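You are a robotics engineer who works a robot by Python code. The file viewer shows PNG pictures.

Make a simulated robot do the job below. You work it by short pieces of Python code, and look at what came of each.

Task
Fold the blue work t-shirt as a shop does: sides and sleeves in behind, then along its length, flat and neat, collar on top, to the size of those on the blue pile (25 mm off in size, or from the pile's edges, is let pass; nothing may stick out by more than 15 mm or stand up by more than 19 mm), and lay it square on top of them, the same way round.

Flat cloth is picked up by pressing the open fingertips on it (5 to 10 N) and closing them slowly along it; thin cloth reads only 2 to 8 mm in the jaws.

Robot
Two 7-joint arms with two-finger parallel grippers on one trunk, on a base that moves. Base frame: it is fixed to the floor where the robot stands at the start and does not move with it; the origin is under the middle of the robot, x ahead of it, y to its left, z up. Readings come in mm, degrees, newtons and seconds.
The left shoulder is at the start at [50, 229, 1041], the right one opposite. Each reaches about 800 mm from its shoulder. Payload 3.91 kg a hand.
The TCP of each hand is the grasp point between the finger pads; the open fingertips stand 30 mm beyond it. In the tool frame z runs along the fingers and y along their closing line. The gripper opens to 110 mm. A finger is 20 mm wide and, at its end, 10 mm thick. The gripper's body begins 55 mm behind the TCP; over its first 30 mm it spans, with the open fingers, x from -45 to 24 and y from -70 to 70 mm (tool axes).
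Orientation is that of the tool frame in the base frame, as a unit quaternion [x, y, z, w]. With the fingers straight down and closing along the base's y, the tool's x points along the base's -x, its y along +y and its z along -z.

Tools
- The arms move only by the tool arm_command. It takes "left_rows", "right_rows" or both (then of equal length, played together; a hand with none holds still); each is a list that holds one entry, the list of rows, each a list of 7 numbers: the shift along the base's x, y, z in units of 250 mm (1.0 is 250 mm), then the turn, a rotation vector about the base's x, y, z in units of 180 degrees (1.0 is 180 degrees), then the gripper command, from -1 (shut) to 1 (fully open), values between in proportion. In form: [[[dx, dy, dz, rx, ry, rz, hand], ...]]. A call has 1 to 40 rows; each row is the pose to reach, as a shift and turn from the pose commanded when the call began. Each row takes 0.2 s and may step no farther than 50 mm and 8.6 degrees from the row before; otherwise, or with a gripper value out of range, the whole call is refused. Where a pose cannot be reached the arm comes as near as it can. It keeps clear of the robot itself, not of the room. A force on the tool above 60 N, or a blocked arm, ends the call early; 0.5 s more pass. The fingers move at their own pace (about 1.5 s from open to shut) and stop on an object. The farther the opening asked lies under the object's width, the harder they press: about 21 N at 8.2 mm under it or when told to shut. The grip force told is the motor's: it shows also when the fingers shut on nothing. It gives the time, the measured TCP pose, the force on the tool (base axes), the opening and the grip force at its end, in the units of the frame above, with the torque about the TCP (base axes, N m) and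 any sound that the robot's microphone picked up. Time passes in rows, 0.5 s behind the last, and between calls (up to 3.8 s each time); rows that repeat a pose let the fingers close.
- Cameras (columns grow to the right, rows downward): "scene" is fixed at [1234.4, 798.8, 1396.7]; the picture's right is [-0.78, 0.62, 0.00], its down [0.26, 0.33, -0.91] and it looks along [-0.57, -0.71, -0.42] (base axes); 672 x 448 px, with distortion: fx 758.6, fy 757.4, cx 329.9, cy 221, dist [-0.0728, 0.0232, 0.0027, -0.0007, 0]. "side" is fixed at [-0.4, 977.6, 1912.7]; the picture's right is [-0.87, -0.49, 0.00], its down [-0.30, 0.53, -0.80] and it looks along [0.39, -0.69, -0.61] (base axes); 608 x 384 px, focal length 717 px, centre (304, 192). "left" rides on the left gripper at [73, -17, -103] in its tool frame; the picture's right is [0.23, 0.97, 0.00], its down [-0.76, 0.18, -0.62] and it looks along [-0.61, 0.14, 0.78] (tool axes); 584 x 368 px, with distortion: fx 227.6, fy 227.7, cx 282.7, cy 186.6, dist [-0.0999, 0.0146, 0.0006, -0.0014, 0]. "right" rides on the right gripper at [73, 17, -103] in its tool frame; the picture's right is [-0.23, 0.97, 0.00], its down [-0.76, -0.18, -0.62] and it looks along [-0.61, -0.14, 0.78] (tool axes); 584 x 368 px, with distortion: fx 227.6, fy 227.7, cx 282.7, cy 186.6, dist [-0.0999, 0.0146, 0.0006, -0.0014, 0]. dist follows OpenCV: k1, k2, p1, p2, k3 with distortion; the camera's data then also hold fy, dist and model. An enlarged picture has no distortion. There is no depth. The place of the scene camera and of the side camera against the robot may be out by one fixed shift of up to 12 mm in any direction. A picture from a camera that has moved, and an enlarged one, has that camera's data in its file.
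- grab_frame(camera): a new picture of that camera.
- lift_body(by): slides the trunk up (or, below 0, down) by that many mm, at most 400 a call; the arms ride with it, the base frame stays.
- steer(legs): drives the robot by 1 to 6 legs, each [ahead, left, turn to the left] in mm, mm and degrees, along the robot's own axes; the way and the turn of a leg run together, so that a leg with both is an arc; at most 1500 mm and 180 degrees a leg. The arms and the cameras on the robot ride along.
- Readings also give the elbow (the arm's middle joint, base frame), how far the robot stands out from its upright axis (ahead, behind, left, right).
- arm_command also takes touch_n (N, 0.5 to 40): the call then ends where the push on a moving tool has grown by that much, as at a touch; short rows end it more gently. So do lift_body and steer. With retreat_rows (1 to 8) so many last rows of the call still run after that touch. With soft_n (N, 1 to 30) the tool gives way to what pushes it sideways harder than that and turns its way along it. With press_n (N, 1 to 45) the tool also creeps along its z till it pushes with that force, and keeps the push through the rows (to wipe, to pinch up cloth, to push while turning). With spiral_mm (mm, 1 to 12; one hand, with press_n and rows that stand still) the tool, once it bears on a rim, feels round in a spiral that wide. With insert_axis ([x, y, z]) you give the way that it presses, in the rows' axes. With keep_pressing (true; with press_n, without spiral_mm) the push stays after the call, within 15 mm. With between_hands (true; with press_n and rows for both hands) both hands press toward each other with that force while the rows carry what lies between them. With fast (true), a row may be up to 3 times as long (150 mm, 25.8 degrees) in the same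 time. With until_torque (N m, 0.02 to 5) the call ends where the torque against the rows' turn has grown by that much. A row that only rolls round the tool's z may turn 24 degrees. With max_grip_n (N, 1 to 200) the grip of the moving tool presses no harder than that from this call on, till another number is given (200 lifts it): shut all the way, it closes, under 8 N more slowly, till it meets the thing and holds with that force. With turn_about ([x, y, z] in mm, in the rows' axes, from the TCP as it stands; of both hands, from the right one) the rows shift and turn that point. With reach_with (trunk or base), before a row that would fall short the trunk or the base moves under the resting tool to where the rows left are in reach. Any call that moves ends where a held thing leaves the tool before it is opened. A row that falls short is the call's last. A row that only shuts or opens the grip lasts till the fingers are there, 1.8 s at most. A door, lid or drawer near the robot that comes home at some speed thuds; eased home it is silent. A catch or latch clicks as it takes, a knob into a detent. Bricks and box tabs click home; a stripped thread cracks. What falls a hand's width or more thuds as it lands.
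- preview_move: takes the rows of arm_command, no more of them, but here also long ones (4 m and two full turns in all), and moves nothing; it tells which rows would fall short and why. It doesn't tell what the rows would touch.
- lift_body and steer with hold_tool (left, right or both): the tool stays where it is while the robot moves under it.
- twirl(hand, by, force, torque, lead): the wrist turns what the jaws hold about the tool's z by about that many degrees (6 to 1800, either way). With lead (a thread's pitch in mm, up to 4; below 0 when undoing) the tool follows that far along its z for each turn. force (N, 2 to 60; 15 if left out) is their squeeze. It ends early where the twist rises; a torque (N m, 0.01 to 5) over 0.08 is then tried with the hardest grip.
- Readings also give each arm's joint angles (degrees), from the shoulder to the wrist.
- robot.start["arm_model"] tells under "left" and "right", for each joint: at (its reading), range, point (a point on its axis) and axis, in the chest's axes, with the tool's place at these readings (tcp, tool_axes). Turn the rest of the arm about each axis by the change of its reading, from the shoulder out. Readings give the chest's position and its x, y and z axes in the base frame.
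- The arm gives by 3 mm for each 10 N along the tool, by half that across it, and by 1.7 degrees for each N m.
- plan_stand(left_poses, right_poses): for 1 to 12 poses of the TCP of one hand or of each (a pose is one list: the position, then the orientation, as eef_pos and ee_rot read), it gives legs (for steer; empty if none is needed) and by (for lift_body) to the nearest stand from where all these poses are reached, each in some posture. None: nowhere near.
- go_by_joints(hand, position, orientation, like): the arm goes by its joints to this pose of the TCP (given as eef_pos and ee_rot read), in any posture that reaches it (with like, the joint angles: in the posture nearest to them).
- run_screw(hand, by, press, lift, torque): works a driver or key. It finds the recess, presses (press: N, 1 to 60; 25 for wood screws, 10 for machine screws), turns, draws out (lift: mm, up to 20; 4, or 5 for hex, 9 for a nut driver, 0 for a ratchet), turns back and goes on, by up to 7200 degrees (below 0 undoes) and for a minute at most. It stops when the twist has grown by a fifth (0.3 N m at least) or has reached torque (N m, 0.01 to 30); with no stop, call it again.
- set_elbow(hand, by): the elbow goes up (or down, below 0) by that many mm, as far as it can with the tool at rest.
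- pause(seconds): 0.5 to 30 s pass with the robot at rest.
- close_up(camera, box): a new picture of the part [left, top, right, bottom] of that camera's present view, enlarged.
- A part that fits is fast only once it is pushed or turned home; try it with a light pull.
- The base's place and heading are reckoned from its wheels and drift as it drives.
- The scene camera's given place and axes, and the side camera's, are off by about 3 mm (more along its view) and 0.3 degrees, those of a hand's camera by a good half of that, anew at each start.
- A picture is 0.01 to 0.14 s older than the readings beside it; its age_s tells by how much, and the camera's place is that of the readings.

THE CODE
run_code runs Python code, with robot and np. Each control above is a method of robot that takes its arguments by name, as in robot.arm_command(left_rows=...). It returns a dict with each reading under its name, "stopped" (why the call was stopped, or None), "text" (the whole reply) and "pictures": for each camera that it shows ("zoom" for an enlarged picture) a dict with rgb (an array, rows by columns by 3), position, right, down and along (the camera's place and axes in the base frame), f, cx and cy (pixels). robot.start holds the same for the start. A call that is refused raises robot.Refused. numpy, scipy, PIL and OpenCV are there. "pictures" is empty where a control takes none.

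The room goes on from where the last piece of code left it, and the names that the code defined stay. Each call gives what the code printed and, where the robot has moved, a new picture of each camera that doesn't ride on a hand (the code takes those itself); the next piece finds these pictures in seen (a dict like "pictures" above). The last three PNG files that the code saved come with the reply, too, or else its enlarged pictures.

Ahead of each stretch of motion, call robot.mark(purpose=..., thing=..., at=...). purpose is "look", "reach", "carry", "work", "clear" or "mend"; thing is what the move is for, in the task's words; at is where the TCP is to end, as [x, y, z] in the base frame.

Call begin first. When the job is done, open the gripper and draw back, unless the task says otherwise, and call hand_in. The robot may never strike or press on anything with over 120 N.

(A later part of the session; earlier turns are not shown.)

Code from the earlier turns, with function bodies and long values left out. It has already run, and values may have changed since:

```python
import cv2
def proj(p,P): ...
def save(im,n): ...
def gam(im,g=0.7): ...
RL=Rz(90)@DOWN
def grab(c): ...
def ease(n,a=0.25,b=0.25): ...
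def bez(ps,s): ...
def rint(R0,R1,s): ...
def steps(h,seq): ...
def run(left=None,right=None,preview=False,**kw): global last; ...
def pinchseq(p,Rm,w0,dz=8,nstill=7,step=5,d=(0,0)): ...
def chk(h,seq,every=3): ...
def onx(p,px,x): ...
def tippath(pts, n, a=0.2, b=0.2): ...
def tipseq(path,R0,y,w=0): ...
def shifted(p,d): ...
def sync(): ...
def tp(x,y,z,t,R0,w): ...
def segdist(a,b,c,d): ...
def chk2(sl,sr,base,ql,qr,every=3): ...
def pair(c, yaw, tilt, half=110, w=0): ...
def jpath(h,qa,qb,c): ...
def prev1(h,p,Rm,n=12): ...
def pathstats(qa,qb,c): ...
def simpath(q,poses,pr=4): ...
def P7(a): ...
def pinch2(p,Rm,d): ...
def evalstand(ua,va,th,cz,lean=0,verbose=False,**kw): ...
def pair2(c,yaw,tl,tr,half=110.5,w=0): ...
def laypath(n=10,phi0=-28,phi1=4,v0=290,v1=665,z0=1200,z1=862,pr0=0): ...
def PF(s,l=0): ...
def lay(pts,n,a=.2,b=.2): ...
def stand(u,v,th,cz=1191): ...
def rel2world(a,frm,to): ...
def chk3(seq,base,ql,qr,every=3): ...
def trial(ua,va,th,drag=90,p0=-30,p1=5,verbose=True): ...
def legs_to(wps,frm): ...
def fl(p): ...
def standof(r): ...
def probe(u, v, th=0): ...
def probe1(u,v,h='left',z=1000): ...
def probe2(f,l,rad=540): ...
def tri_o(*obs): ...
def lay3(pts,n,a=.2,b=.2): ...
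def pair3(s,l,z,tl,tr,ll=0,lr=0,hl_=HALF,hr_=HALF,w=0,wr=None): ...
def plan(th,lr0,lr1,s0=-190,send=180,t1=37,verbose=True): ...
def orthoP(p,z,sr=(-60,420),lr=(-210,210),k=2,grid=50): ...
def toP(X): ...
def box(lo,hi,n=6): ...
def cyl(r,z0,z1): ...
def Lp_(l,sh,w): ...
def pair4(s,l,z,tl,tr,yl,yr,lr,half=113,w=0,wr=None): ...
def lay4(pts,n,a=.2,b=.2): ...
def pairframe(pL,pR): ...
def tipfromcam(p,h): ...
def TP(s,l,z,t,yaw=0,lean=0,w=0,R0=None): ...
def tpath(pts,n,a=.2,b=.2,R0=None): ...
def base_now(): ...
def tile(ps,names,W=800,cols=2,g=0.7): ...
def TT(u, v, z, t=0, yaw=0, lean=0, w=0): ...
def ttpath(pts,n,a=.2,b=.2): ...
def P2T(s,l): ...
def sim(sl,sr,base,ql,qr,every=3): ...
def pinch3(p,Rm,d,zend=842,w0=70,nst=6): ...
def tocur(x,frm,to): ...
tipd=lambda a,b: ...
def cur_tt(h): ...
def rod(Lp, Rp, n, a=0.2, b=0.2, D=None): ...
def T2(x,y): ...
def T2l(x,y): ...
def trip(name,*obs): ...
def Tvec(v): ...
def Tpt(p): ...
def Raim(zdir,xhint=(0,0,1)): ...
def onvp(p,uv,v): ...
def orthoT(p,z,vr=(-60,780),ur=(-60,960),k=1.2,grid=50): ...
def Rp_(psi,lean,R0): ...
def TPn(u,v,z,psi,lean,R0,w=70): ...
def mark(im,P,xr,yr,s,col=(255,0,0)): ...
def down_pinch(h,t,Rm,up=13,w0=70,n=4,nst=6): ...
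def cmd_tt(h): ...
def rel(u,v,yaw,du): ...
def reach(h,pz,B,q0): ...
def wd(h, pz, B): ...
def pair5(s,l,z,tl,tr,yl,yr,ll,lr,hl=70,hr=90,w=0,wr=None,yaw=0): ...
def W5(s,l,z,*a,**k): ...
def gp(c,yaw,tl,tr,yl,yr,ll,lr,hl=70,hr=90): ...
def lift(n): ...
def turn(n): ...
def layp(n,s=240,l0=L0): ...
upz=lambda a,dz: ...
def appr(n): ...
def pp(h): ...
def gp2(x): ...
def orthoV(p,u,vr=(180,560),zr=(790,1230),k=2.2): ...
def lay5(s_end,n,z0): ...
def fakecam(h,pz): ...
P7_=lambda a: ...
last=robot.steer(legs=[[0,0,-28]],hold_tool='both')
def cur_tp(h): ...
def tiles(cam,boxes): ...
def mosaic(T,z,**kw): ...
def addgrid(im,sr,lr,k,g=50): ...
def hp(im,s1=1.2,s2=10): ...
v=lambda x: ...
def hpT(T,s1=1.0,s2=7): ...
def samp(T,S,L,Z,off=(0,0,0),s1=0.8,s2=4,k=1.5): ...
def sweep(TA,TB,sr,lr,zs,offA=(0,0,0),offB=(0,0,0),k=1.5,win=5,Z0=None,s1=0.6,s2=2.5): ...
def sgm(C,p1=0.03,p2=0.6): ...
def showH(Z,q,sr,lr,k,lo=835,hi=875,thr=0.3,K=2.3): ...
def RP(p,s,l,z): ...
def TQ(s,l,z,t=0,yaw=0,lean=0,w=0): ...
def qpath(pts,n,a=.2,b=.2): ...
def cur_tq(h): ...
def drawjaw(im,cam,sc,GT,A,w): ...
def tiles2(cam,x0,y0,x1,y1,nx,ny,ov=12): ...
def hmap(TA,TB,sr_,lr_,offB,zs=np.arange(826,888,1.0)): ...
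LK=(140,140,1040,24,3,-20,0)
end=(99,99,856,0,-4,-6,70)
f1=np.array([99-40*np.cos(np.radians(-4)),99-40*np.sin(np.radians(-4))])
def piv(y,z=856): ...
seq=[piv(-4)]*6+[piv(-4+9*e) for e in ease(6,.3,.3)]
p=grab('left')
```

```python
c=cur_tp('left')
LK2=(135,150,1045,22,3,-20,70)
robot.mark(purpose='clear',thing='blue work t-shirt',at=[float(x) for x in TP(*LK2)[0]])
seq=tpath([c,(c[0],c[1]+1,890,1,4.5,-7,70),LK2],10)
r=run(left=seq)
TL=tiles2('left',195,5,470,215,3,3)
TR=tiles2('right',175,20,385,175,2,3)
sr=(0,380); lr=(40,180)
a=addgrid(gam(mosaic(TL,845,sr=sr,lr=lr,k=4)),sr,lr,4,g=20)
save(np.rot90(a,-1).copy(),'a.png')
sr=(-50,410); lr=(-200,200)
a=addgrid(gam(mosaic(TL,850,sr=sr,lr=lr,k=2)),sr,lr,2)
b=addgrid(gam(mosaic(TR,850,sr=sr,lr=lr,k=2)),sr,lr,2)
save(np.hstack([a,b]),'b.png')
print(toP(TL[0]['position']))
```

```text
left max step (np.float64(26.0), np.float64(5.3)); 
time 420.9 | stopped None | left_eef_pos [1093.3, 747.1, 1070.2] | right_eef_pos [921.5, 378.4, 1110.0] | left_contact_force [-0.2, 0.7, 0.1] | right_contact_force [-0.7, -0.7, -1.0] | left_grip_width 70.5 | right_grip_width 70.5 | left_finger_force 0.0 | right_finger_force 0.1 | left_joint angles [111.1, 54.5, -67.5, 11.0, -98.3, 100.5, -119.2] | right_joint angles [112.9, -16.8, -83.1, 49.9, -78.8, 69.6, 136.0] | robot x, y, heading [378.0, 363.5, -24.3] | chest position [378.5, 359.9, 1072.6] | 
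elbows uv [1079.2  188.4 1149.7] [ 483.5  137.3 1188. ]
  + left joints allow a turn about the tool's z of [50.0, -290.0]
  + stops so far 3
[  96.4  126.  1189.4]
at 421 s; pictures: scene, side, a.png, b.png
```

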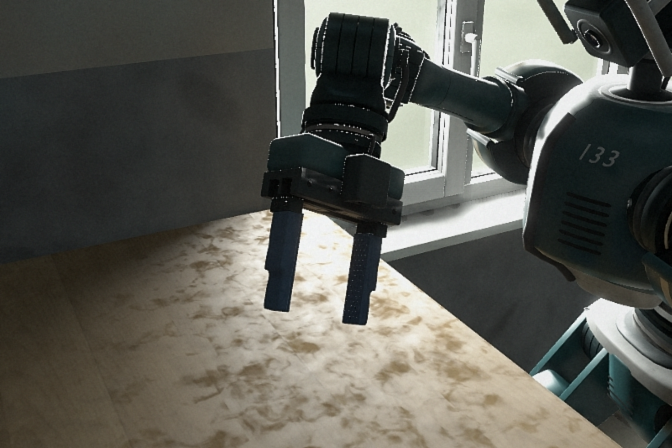

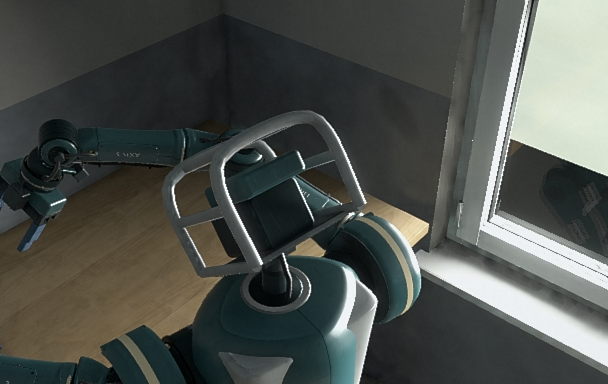

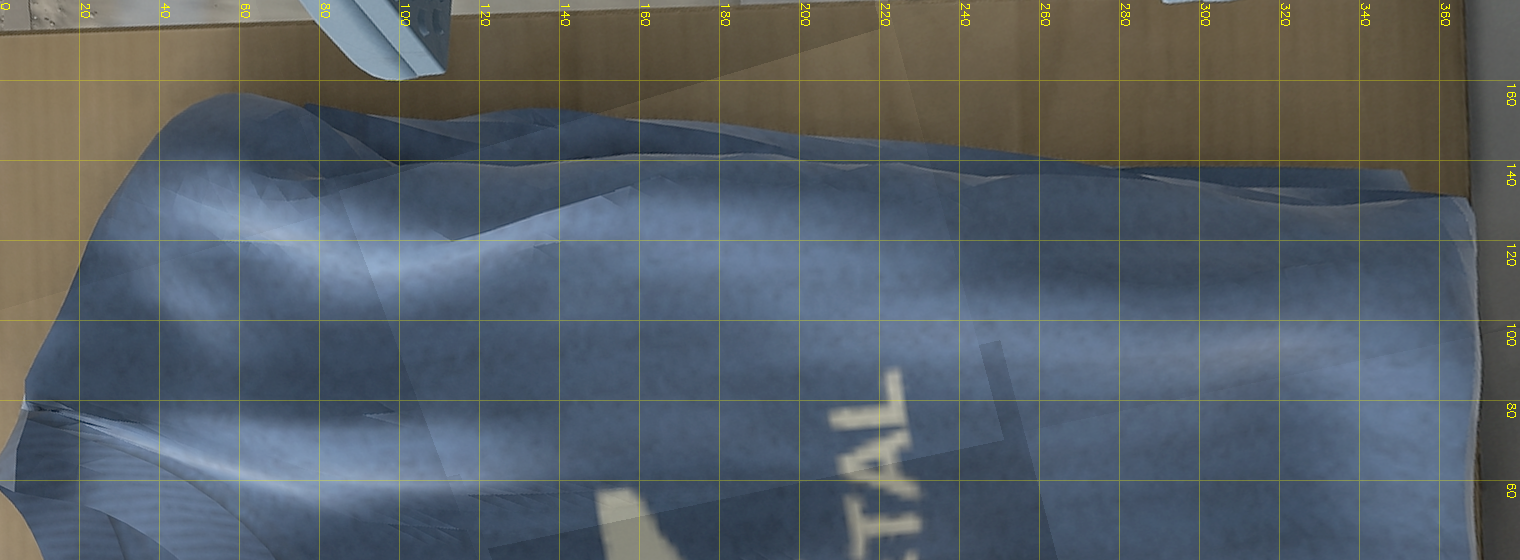

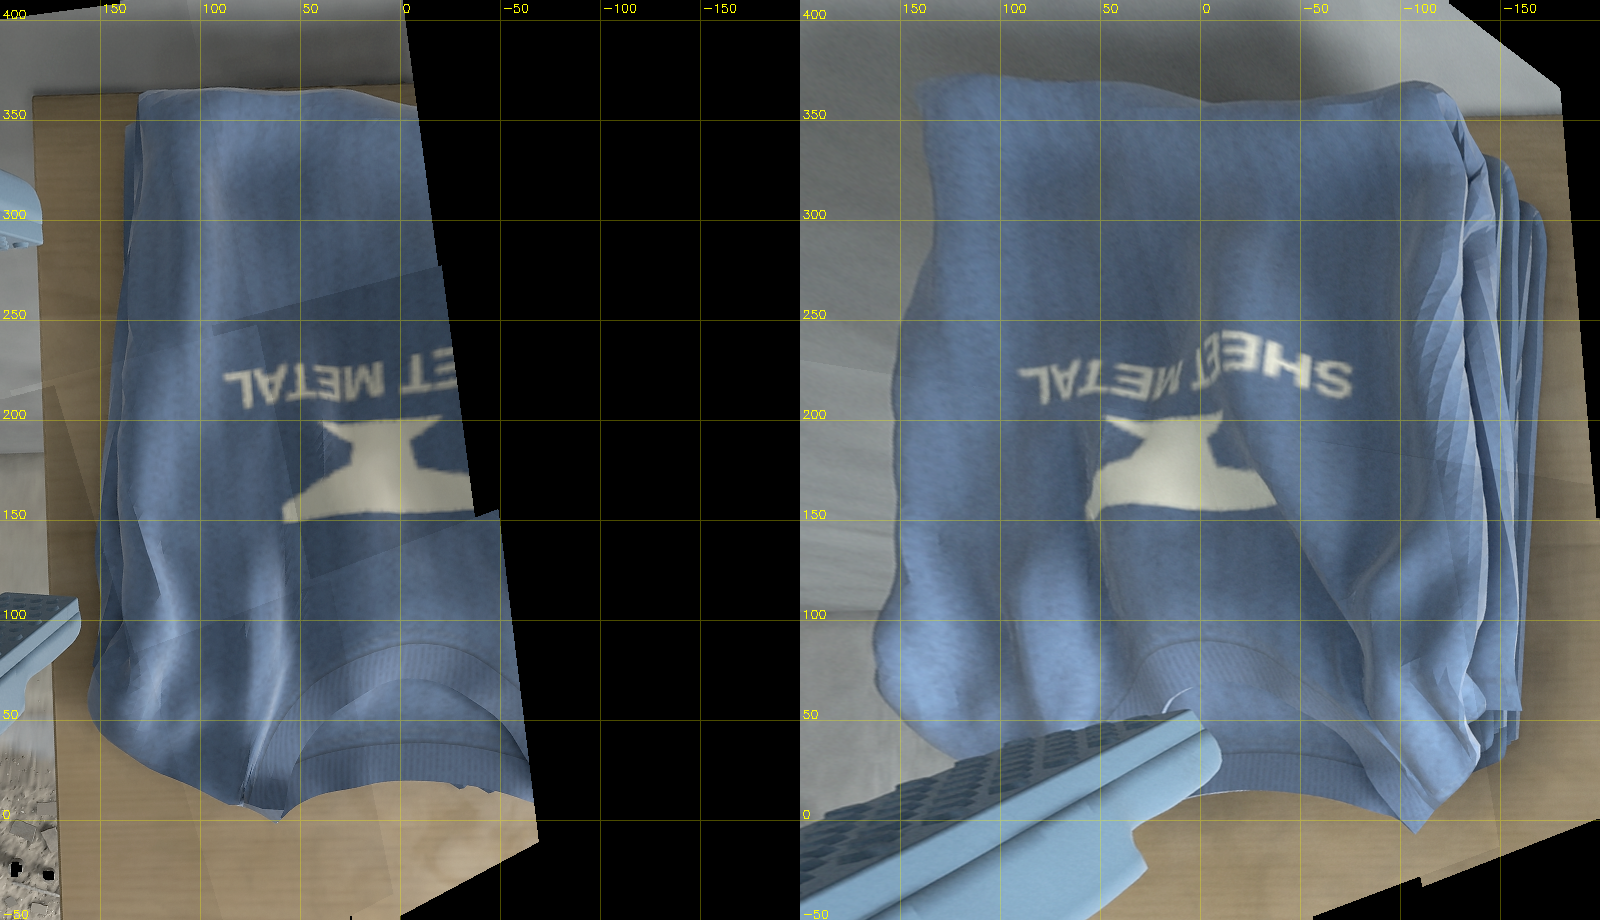

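```python
z=robot.close_up(camera='right',box=[270,25,390,101])['pictures']['zoom']
save(cv2.resize(np.rot90(gam(z['rgb']),2).copy(),None,fx=2.4,fy=2.4,interpolation=cv2.INTER_CUBIC),'a.png')
z=robot.close_up(camera='right',box=[175,10,390,146])['pictures']['zoom']
save(cv2.resize(np.rot90(gam(z['rgb']),2).copy(),None,fx=2.4,fy=2.4,interpolation=cv2.INTER_CUBIC),'b.png')
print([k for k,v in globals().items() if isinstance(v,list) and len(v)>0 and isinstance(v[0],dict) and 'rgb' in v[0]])
```

```text
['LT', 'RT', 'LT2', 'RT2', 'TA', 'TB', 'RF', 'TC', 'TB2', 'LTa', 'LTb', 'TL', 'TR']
at 421 s; pictures: a.png, b.png
```

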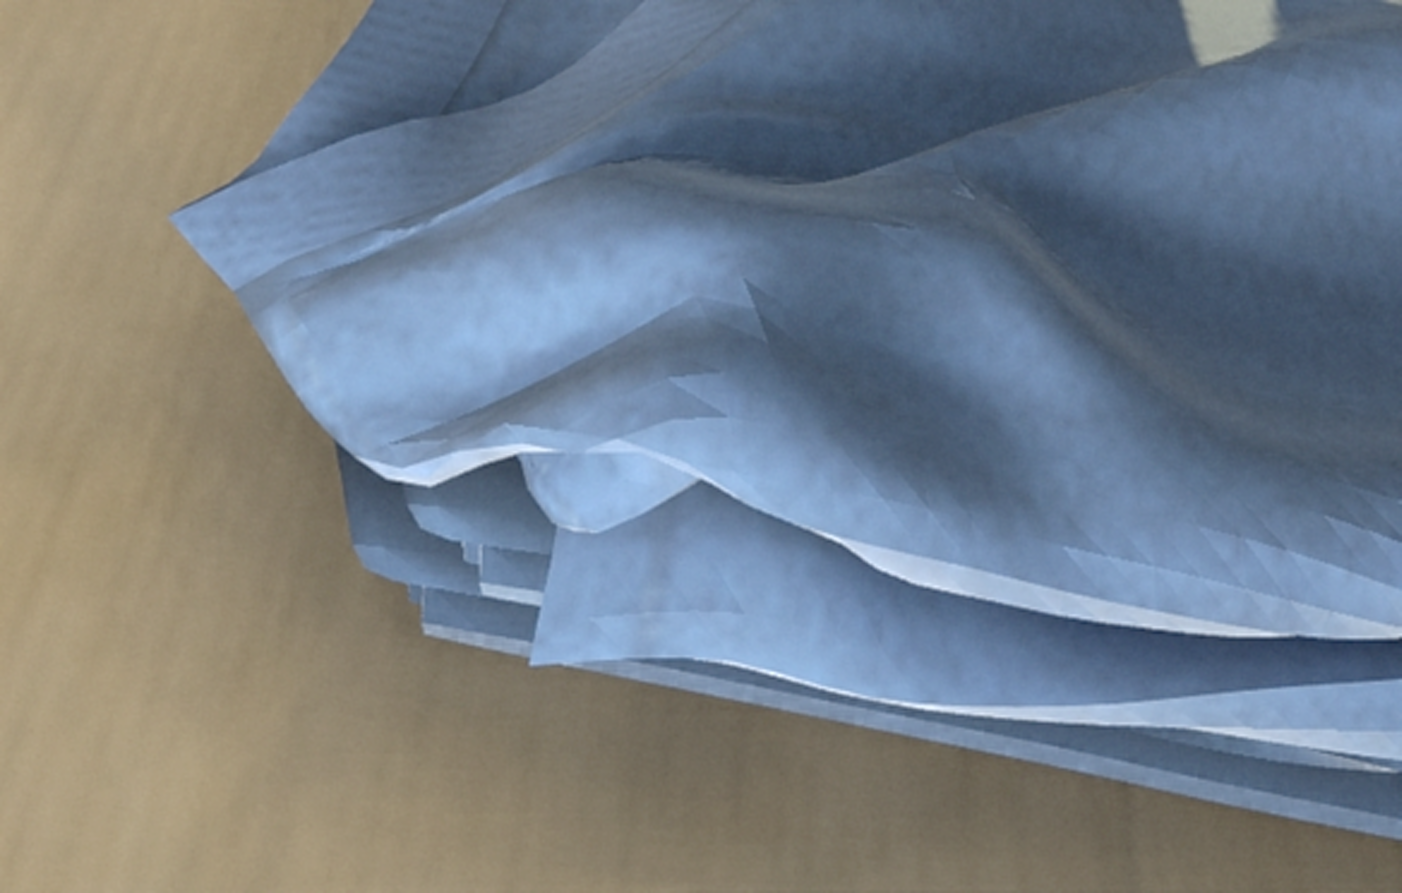

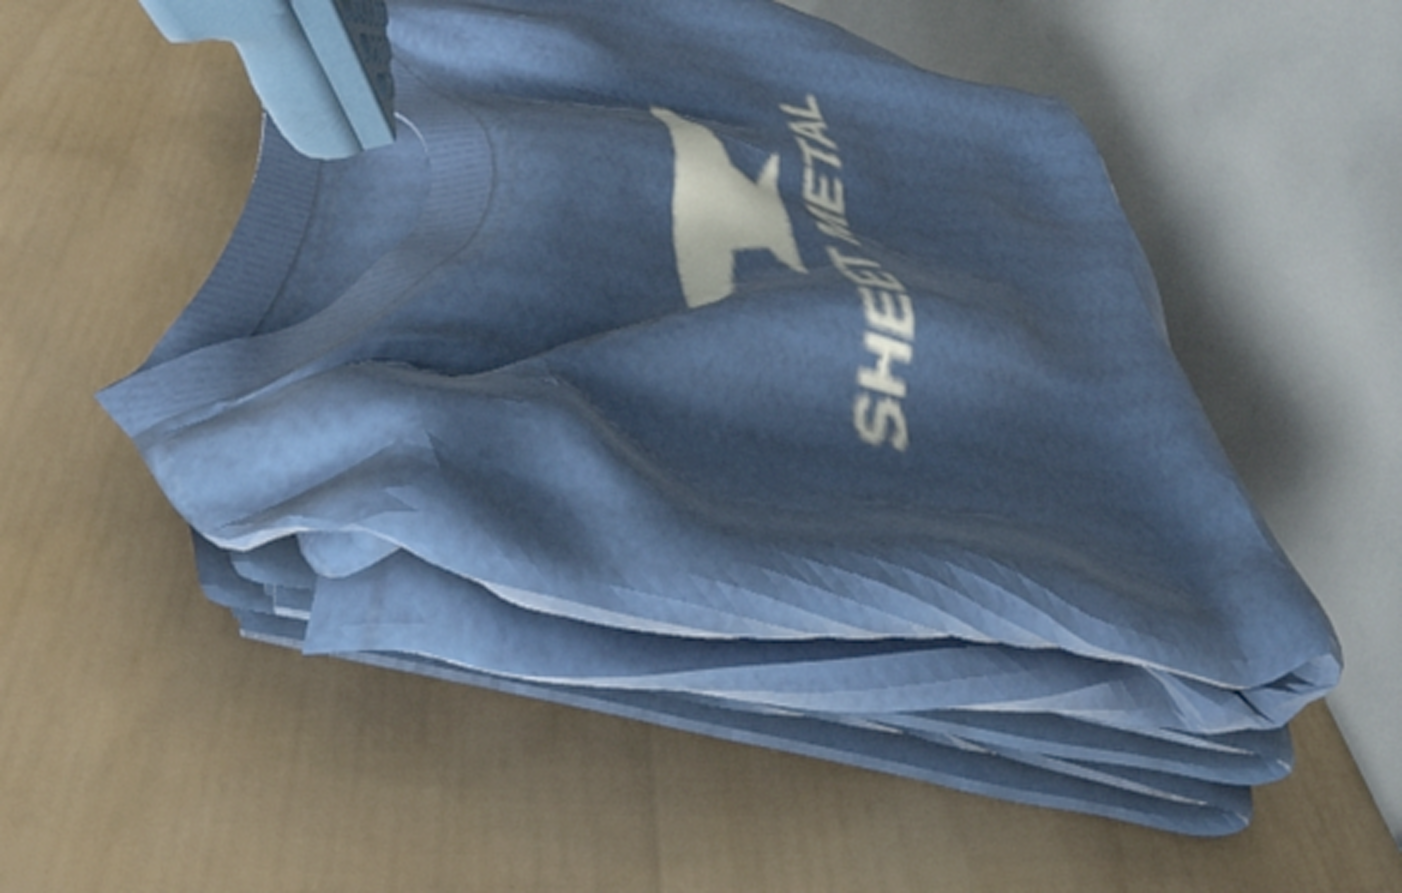

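```python
ims=[]
sr=(-30,270); lr=(-190,30)
for n in ['LT','RT','LT2','RT2','TA','TB','RF','TC','TB2','LTa','LTb','TR']:
    T=globals()[n]
    print(n,len(T),np.round(toP(T[0]['position'])))
    im=addgrid(gam(mosaic(T,865,sr=sr,lr=lr,k=1.6)),sr,lr,1.6)
    cv2.putText(im,n,(20,40),0,1,(255,0,0),2); ims.append(im)
save(np.vstack([np.hstack(ims[i*4:i*4+4]) for i in range(3)]),'a.png')
```

```text
LT 9 [  96.  114. 1184.]
RT 6 [   8. -349. 1162.]
LT2 3 [  77.   97. 1198.]
RT2 3 [   5. -347. 1160.]
TA 9 [  96.  114. 1184.]
TB 6 [   8. -349. 1162.]
RF 4 [  73. -279.  986.]
TC 4 [  73. -279.  986.]
TB2 5 [   5. -347. 1160.]
LTa 9 [  95.  115. 1183.]
LTb 9 [  96.  114. 1184.]
TR 6 [   8. -349. 1162.]
at 421 s; pictures: a.png
```

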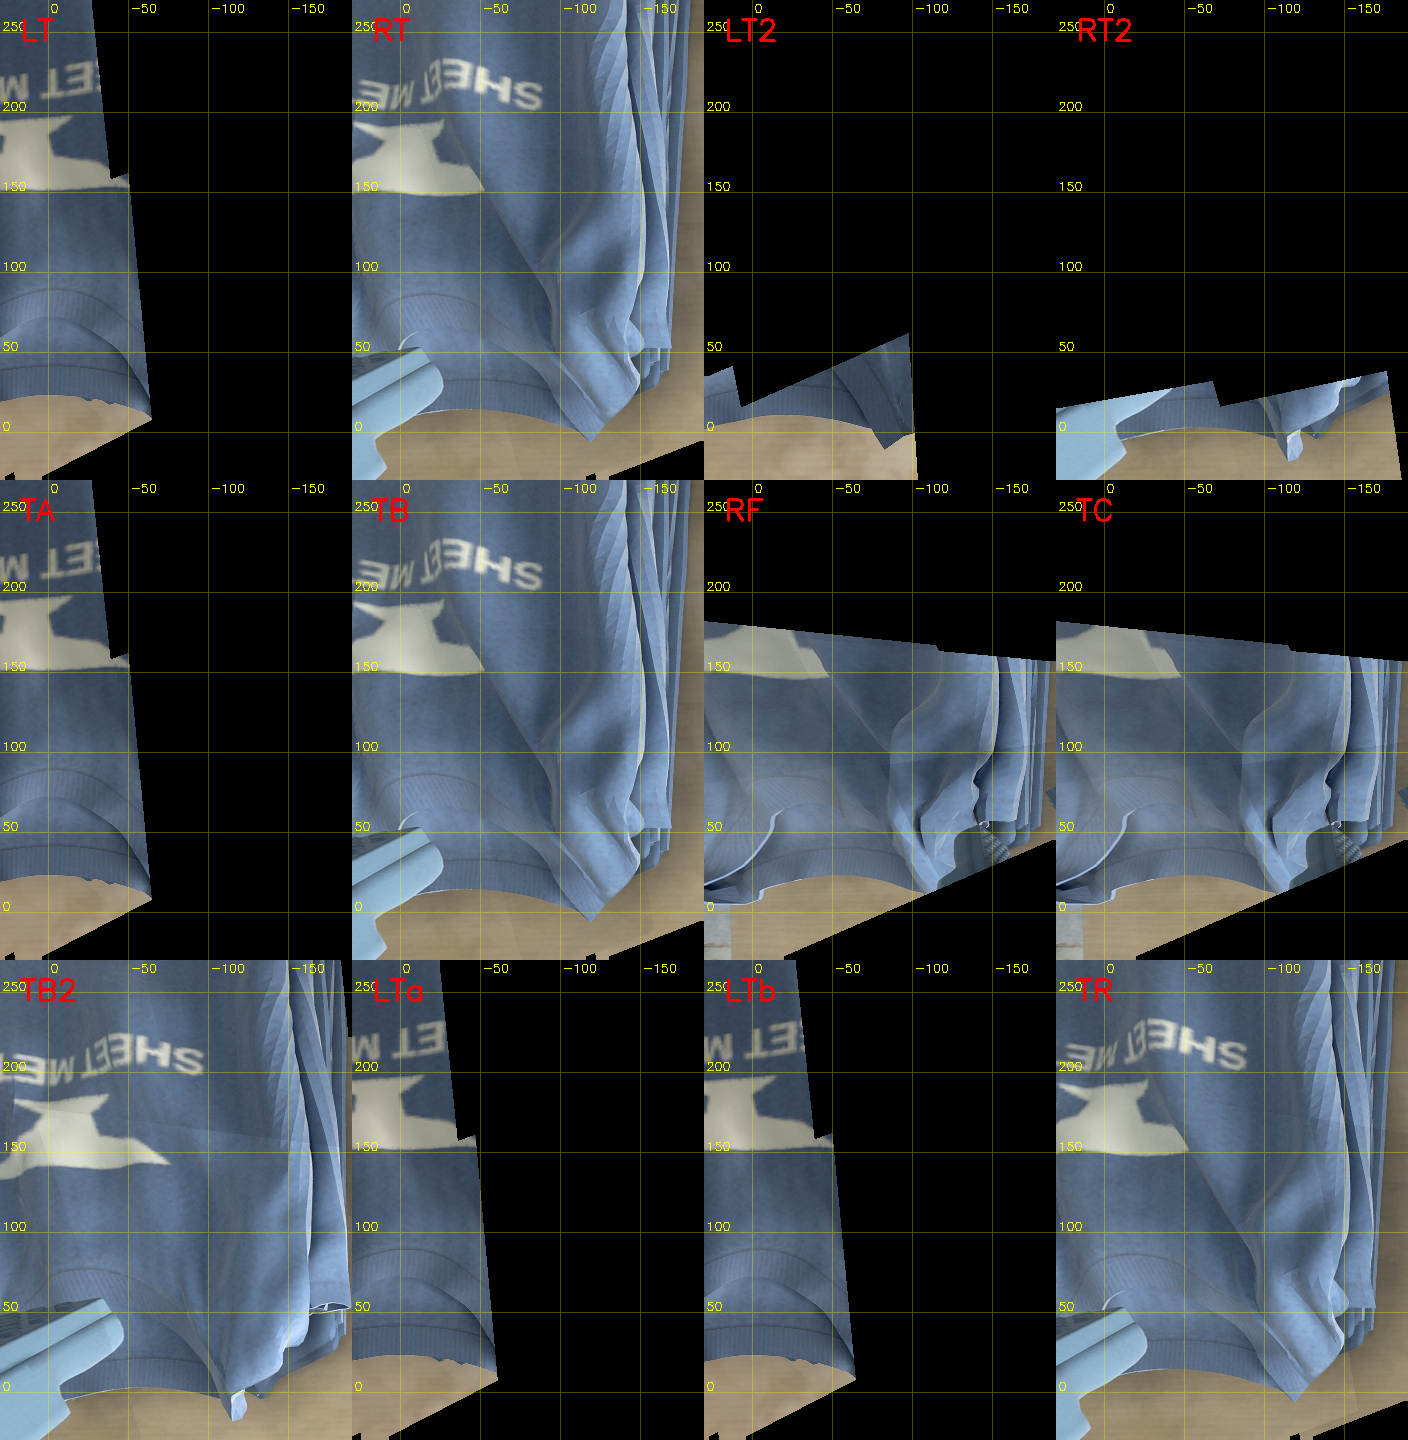

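```python
pts=np.array([np.r_[PF(s,l),860] for s,l in((0,150),(0,-150),(365,140),(365,-140),(90,-110))])
for q in [cur_tq('right'),(-70,-225,1085,32,0,25,110),(-70,-235,1085,34,-5,25,110),(-60,-225,1085,32,7,25,110),(-60,-235,1100,30,-10,25,110)]:
    P=TQ(*q)
    try:
        c=fakecam('right',P[0],P[1])
    except Exception as e:
        print(e); break
    print(np.round(q),np.round(toP(c['position'])),np.round(proj(c,pts)).tolist())
```

```text
fakecam() takes 2 positional arguments but 3 were given
at 421 s; pictures: none, as the robot has not moved
```

```python
cands=[cur_tq('right'),(-70,-225,1085,32,0,25,110),(-70,-225,1085,34,-10,25,110),(-60,-225,1085,32,7,25,110),(-60,-225,1100,30,-15,22,110),(-50,-215,1100,34,-15,22,110)]
for q in cands:
    P=TQ(*q)
    c=fakecam('right',P)
    tips=np.array([P[0]+30*P[1][:,2]+sg*(q[6]/2)*P[1][:,1] for sg in(1,-1)])
    print(np.round(q).tolist(),np.round(toP(c['position'])),np.round(proj(c,pts)).astype(int).tolist(),'tips',np.round(proj(c,tips)).astype(int).tolist())
```

```text
[51.0, -225.0, 1085.0, 24.0, 8.0, 26.0, 70.0] [   8. -349. 1162.] [[349, 171], [384, 62], [221, 133], [173, 36], [319, 74]] tips [[336, 140], [234, 161]]
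[-70, -225, 1085, 32, 0, 25, 110] [-132. -347. 1152.] [[328, 157], [319, 44], [216, 124], [158, 39], [272, 61]] tips [[366, 134], [207, 167]]
[-70, -225, 1085, 34, -10, 25, 110] [-146. -344. 1144.] [[347, 148], [319, 36], [234, 130], [168, 57], [276, 61]] tips [[366, 134], [207, 167]]
[-60, -225, 1085, 32, 7, 25, 110] [-114. -349. 1156.] [[320, 162], [328, 50], [210, 117], [160, 22], [277, 61]] tips [[366, 134], [207, 167]]
[-60, -225, 1100, 30, -15, 22, 110] [-140. -336. 1168.] [[356, 148], [318, 37], [242, 145], [174, 81], [278, 69]] tips [[366, 134], [207, 167]]
[-50, -215, 1100, 34, -15, 22, 110] [-134. -326. 1162.] [[367, 145], [334, 25], [250, 136], [183, 66], [290, 57]] tips [[366, 134], [207, 167]]
at 421 s; pictures: none, as the robot has not moved
```

```python
TR1=tiles2('right',165,20,395,185,4,4)
q1=(-70,-225,1085,32,0,25,110)
seq=qpath([cur_tq('right'),q1],6)
t=run(right=seq,preview=True)
if 'every row is in reach' in t:
    robot.mark(purpose='clear',thing='blue work t-shirt on the pile',at=[float(x) for x in TQ(*q1)[0]])
    r=run(right=seq)
    TR2=tiles2('right',150,20,345,175,4,4)
    p=grab('right'); save(cv2.resize(gam(p['rgb']),None,fx=2.5,fy=2.5,interpolation=cv2.INTER_CUBIC),'a.png')
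    sr=(-50,410); lr=(-200,200)
    a=addgrid(gam(mosaic(TR1,857,sr=sr,lr=lr,k=2)),sr,lr,2)
    b=addgrid(gam(mosaic(TR2,857,sr=sr,lr=lr,k=2)),sr,lr,2)
    save(np.hstack([a,b]),'b.png')
```

```text
right max step (np.float64(25.6), np.float64(1.7)); every row is in reach
right max step (np.float64(25.6), np.float64(1.7)); 
time 422.7 | stopped None | left_eef_pos [1093.3, 747.2, 1070.2] | right_eef_pos [800.3, 406.0, 1107.8] | left_contact_force [-0.7, 0.3, -0.4] | right_contact_force [-0.5, -0.5, -0.9] | left_grip_width 70.5 | right_grip_width 110.0 | left_finger_force 0.1 | right_finger_force 0.0 | left_joint angles [110.5, 54.8, -65.6, 11.8, -99.8, 100.7, -118.8] | right_joint angles [142.9, -7.2, -105.1, 89.9, -62.9, 42.9, 168.4] | robot x, y, heading [378.0, 363.4, -24.3] | chest position [378.5, 360.0, 1073.5] | 
elbows uv [1080.1  188.2 1148.9] [ 452.6   49.3 1314. ]
  + right joints allow a turn about the tool's z of [10.0, -340.0]
  + stops so far 3
at 423 s; pictures: scene, side, a.png, b.png
```

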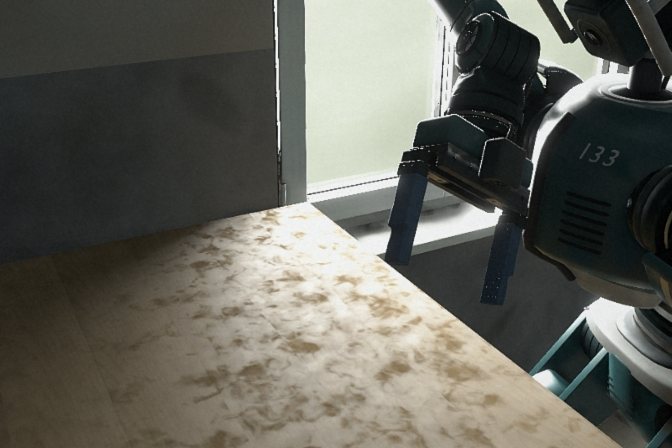

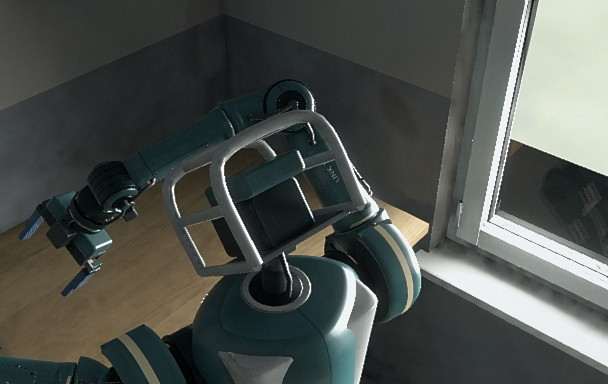

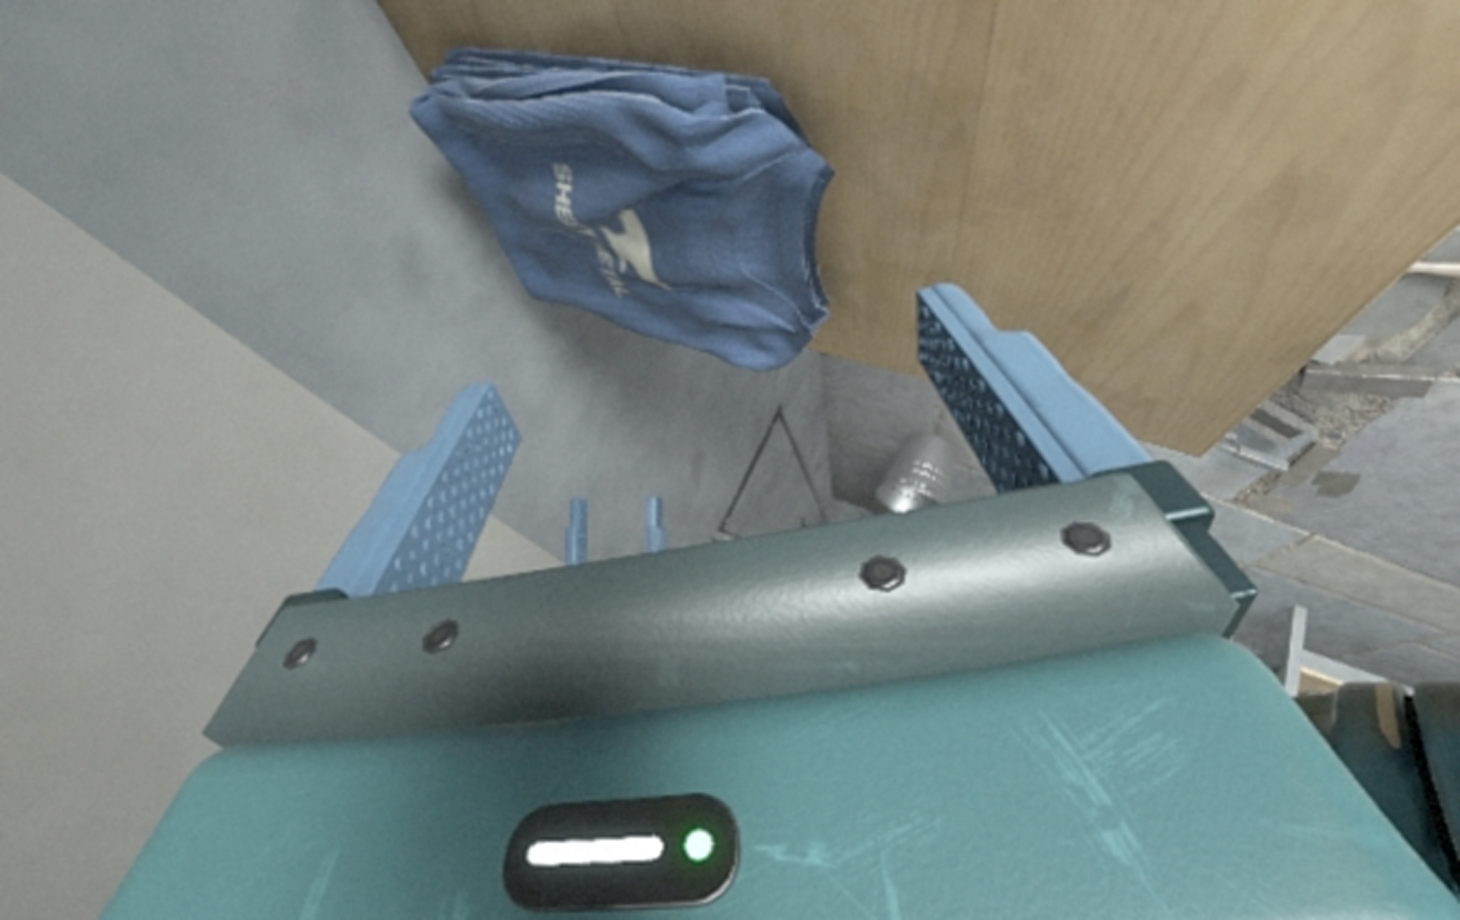

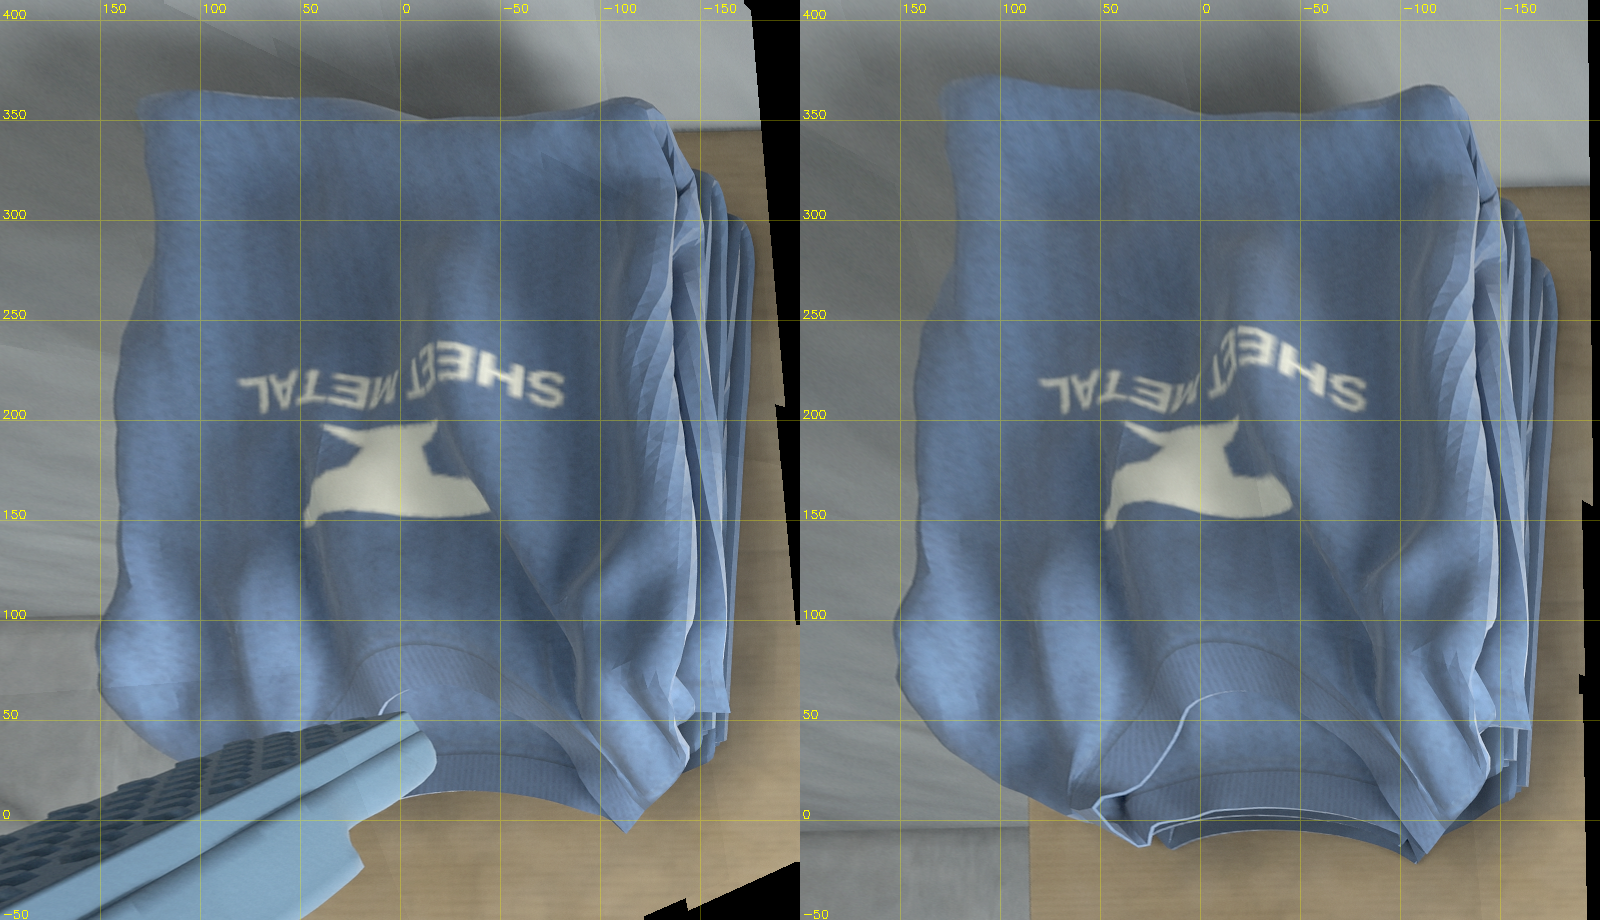

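```python
print('g' in TR1[0])
A_=hpT(TR1) if 'g' not in TR1[0] else TR1
B_=hpT(TR2) if 'g' not in TR2[0] else TR2
if A_ is None: A_,B_=TR1,TR2
zs=np.arange(840,880,1.5)
for dl in (-2,-1,-0.5,0,0.5,1,2):
    S_,L_,C=sweep(A_,B_,(90,300),(-120,60),zs,offB=(0,dl,0),k=1.5,win=5)
    print(dl,round(float(C.max(0).mean()),3),np.median(zs[C.argmax(0)]))
```

```text
False
-2 0.628 858.0
-1 0.774 858.0
-0.5 0.771 858.0
0 0.71 858.0
0.5 0.624 858.0
1 0.542 859.5
2 0.425 859.5
at 423 s; pictures: none, as the robot has not moved
```

```python
sr=(-10,370); lr=(-160,160)
S_,L_,Z,Q=hmap(A_,B_,sr,lr,(0,-0.75,0))
save(showH(Z,Q,sr,lr,1.5,lo=840,hi=880,thr=0.45,K=3),'a.png')
m=(Q>0.45)&(S_>10)&(S_<355)&(L_>-140)&(L_<135)
print(np.percentile(Z[m],[5,25,50,75,90,95,99,99.9,100]).round(1), m.mean())
```

```text
[844.2 854.8 859.  864.4 868.4 870.3 873.9 877.7 885. ] 0.7450986842105263
at 423 s; pictures: a.png
```

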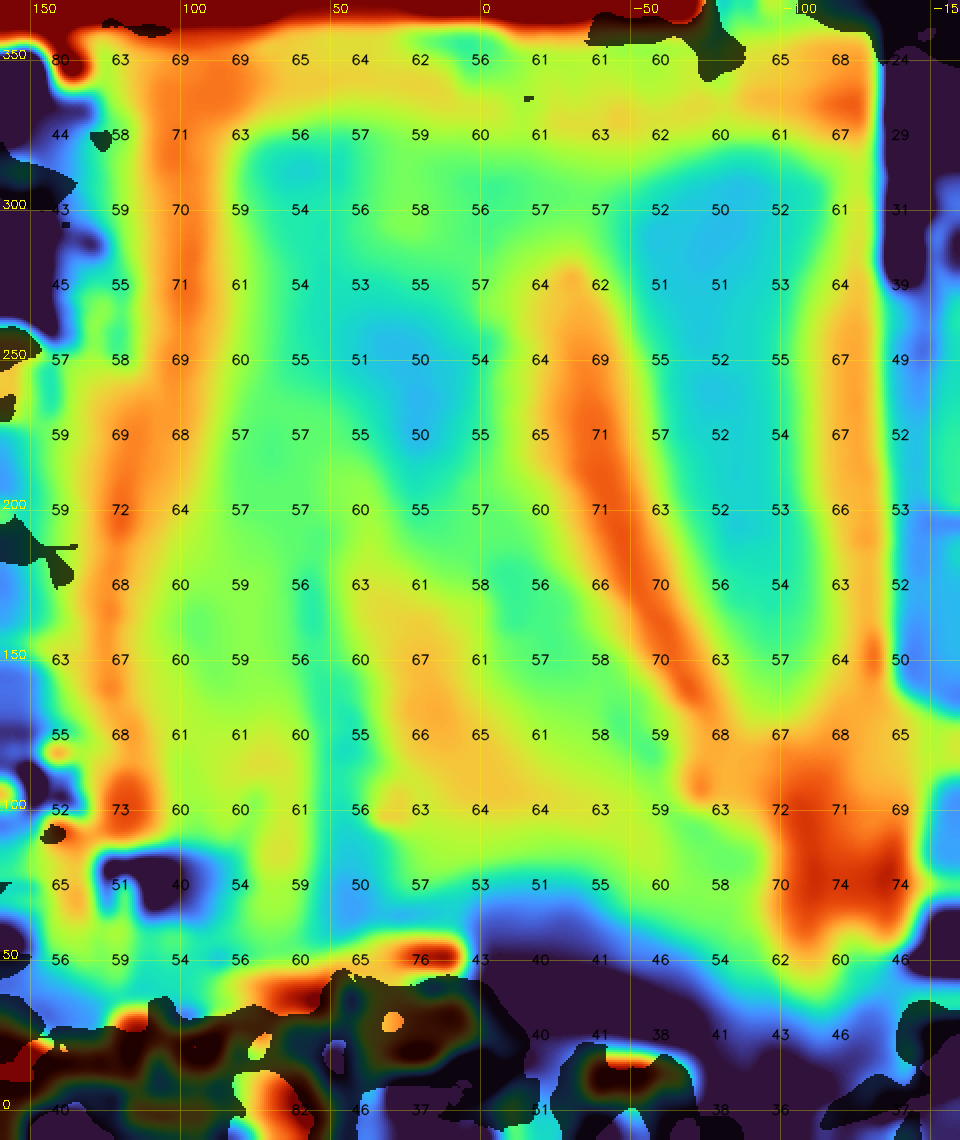

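```python
sr=(0,360); lr=(-185,-105)
ims=[]
for T in (TR1,TR2):
    a=addgrid(gam(mosaic(T,835,sr=sr,lr=lr,k=4.5)),sr,lr,4.5,g=20)
    ims.append(np.rot90(a,-1).copy())
save(np.vstack(ims),'a.png')
print(toP(TR1[0]['position']),toP(TR2[0]['position']))
```

```text
[   7.7 -348.6 1162.5] [-132.9 -346.6 1152. ]
at 423 s; pictures: a.png
```

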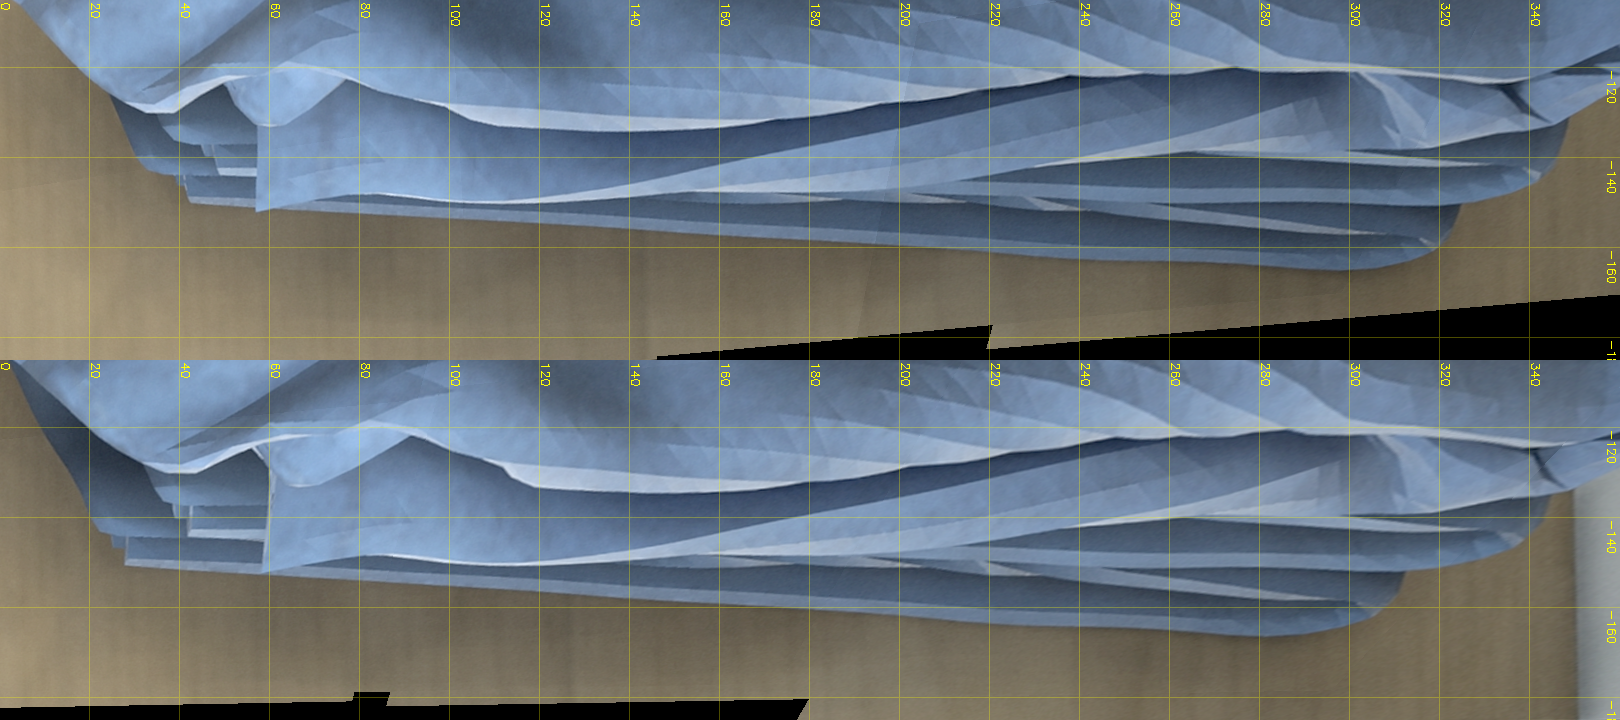

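```python
p=grab('right')
c=proj(p,np.r_[PF(75,-140),845])[0]; print(c)
x,y=int(c[0]),int(c[1])
z=robot.close_up(camera='right',box=[x-38,y-24,x+38,y+24])['pictures']['zoom']
zs_=[z['rgb'].astype('f4')]+[robot.close_up(camera='right',box=[x-38,y-24,x+38,y+24])['pictures']['zoom']['rgb'].astype('f4') for i in range(3)]
im=np.mean(zs_,0).astype('u1')
save(cv2.resize(np.rot90(gam(im),2).copy(),None,fx=2.6,fy=2.6,interpolation=cv2.INTER_CUBIC),'a.png')
print(z['f'],z['rgb'].shape)
```

```text
[279.   39.6]
1526.3 (372, 584, 3)
at 423 s; pictures: a.png
```

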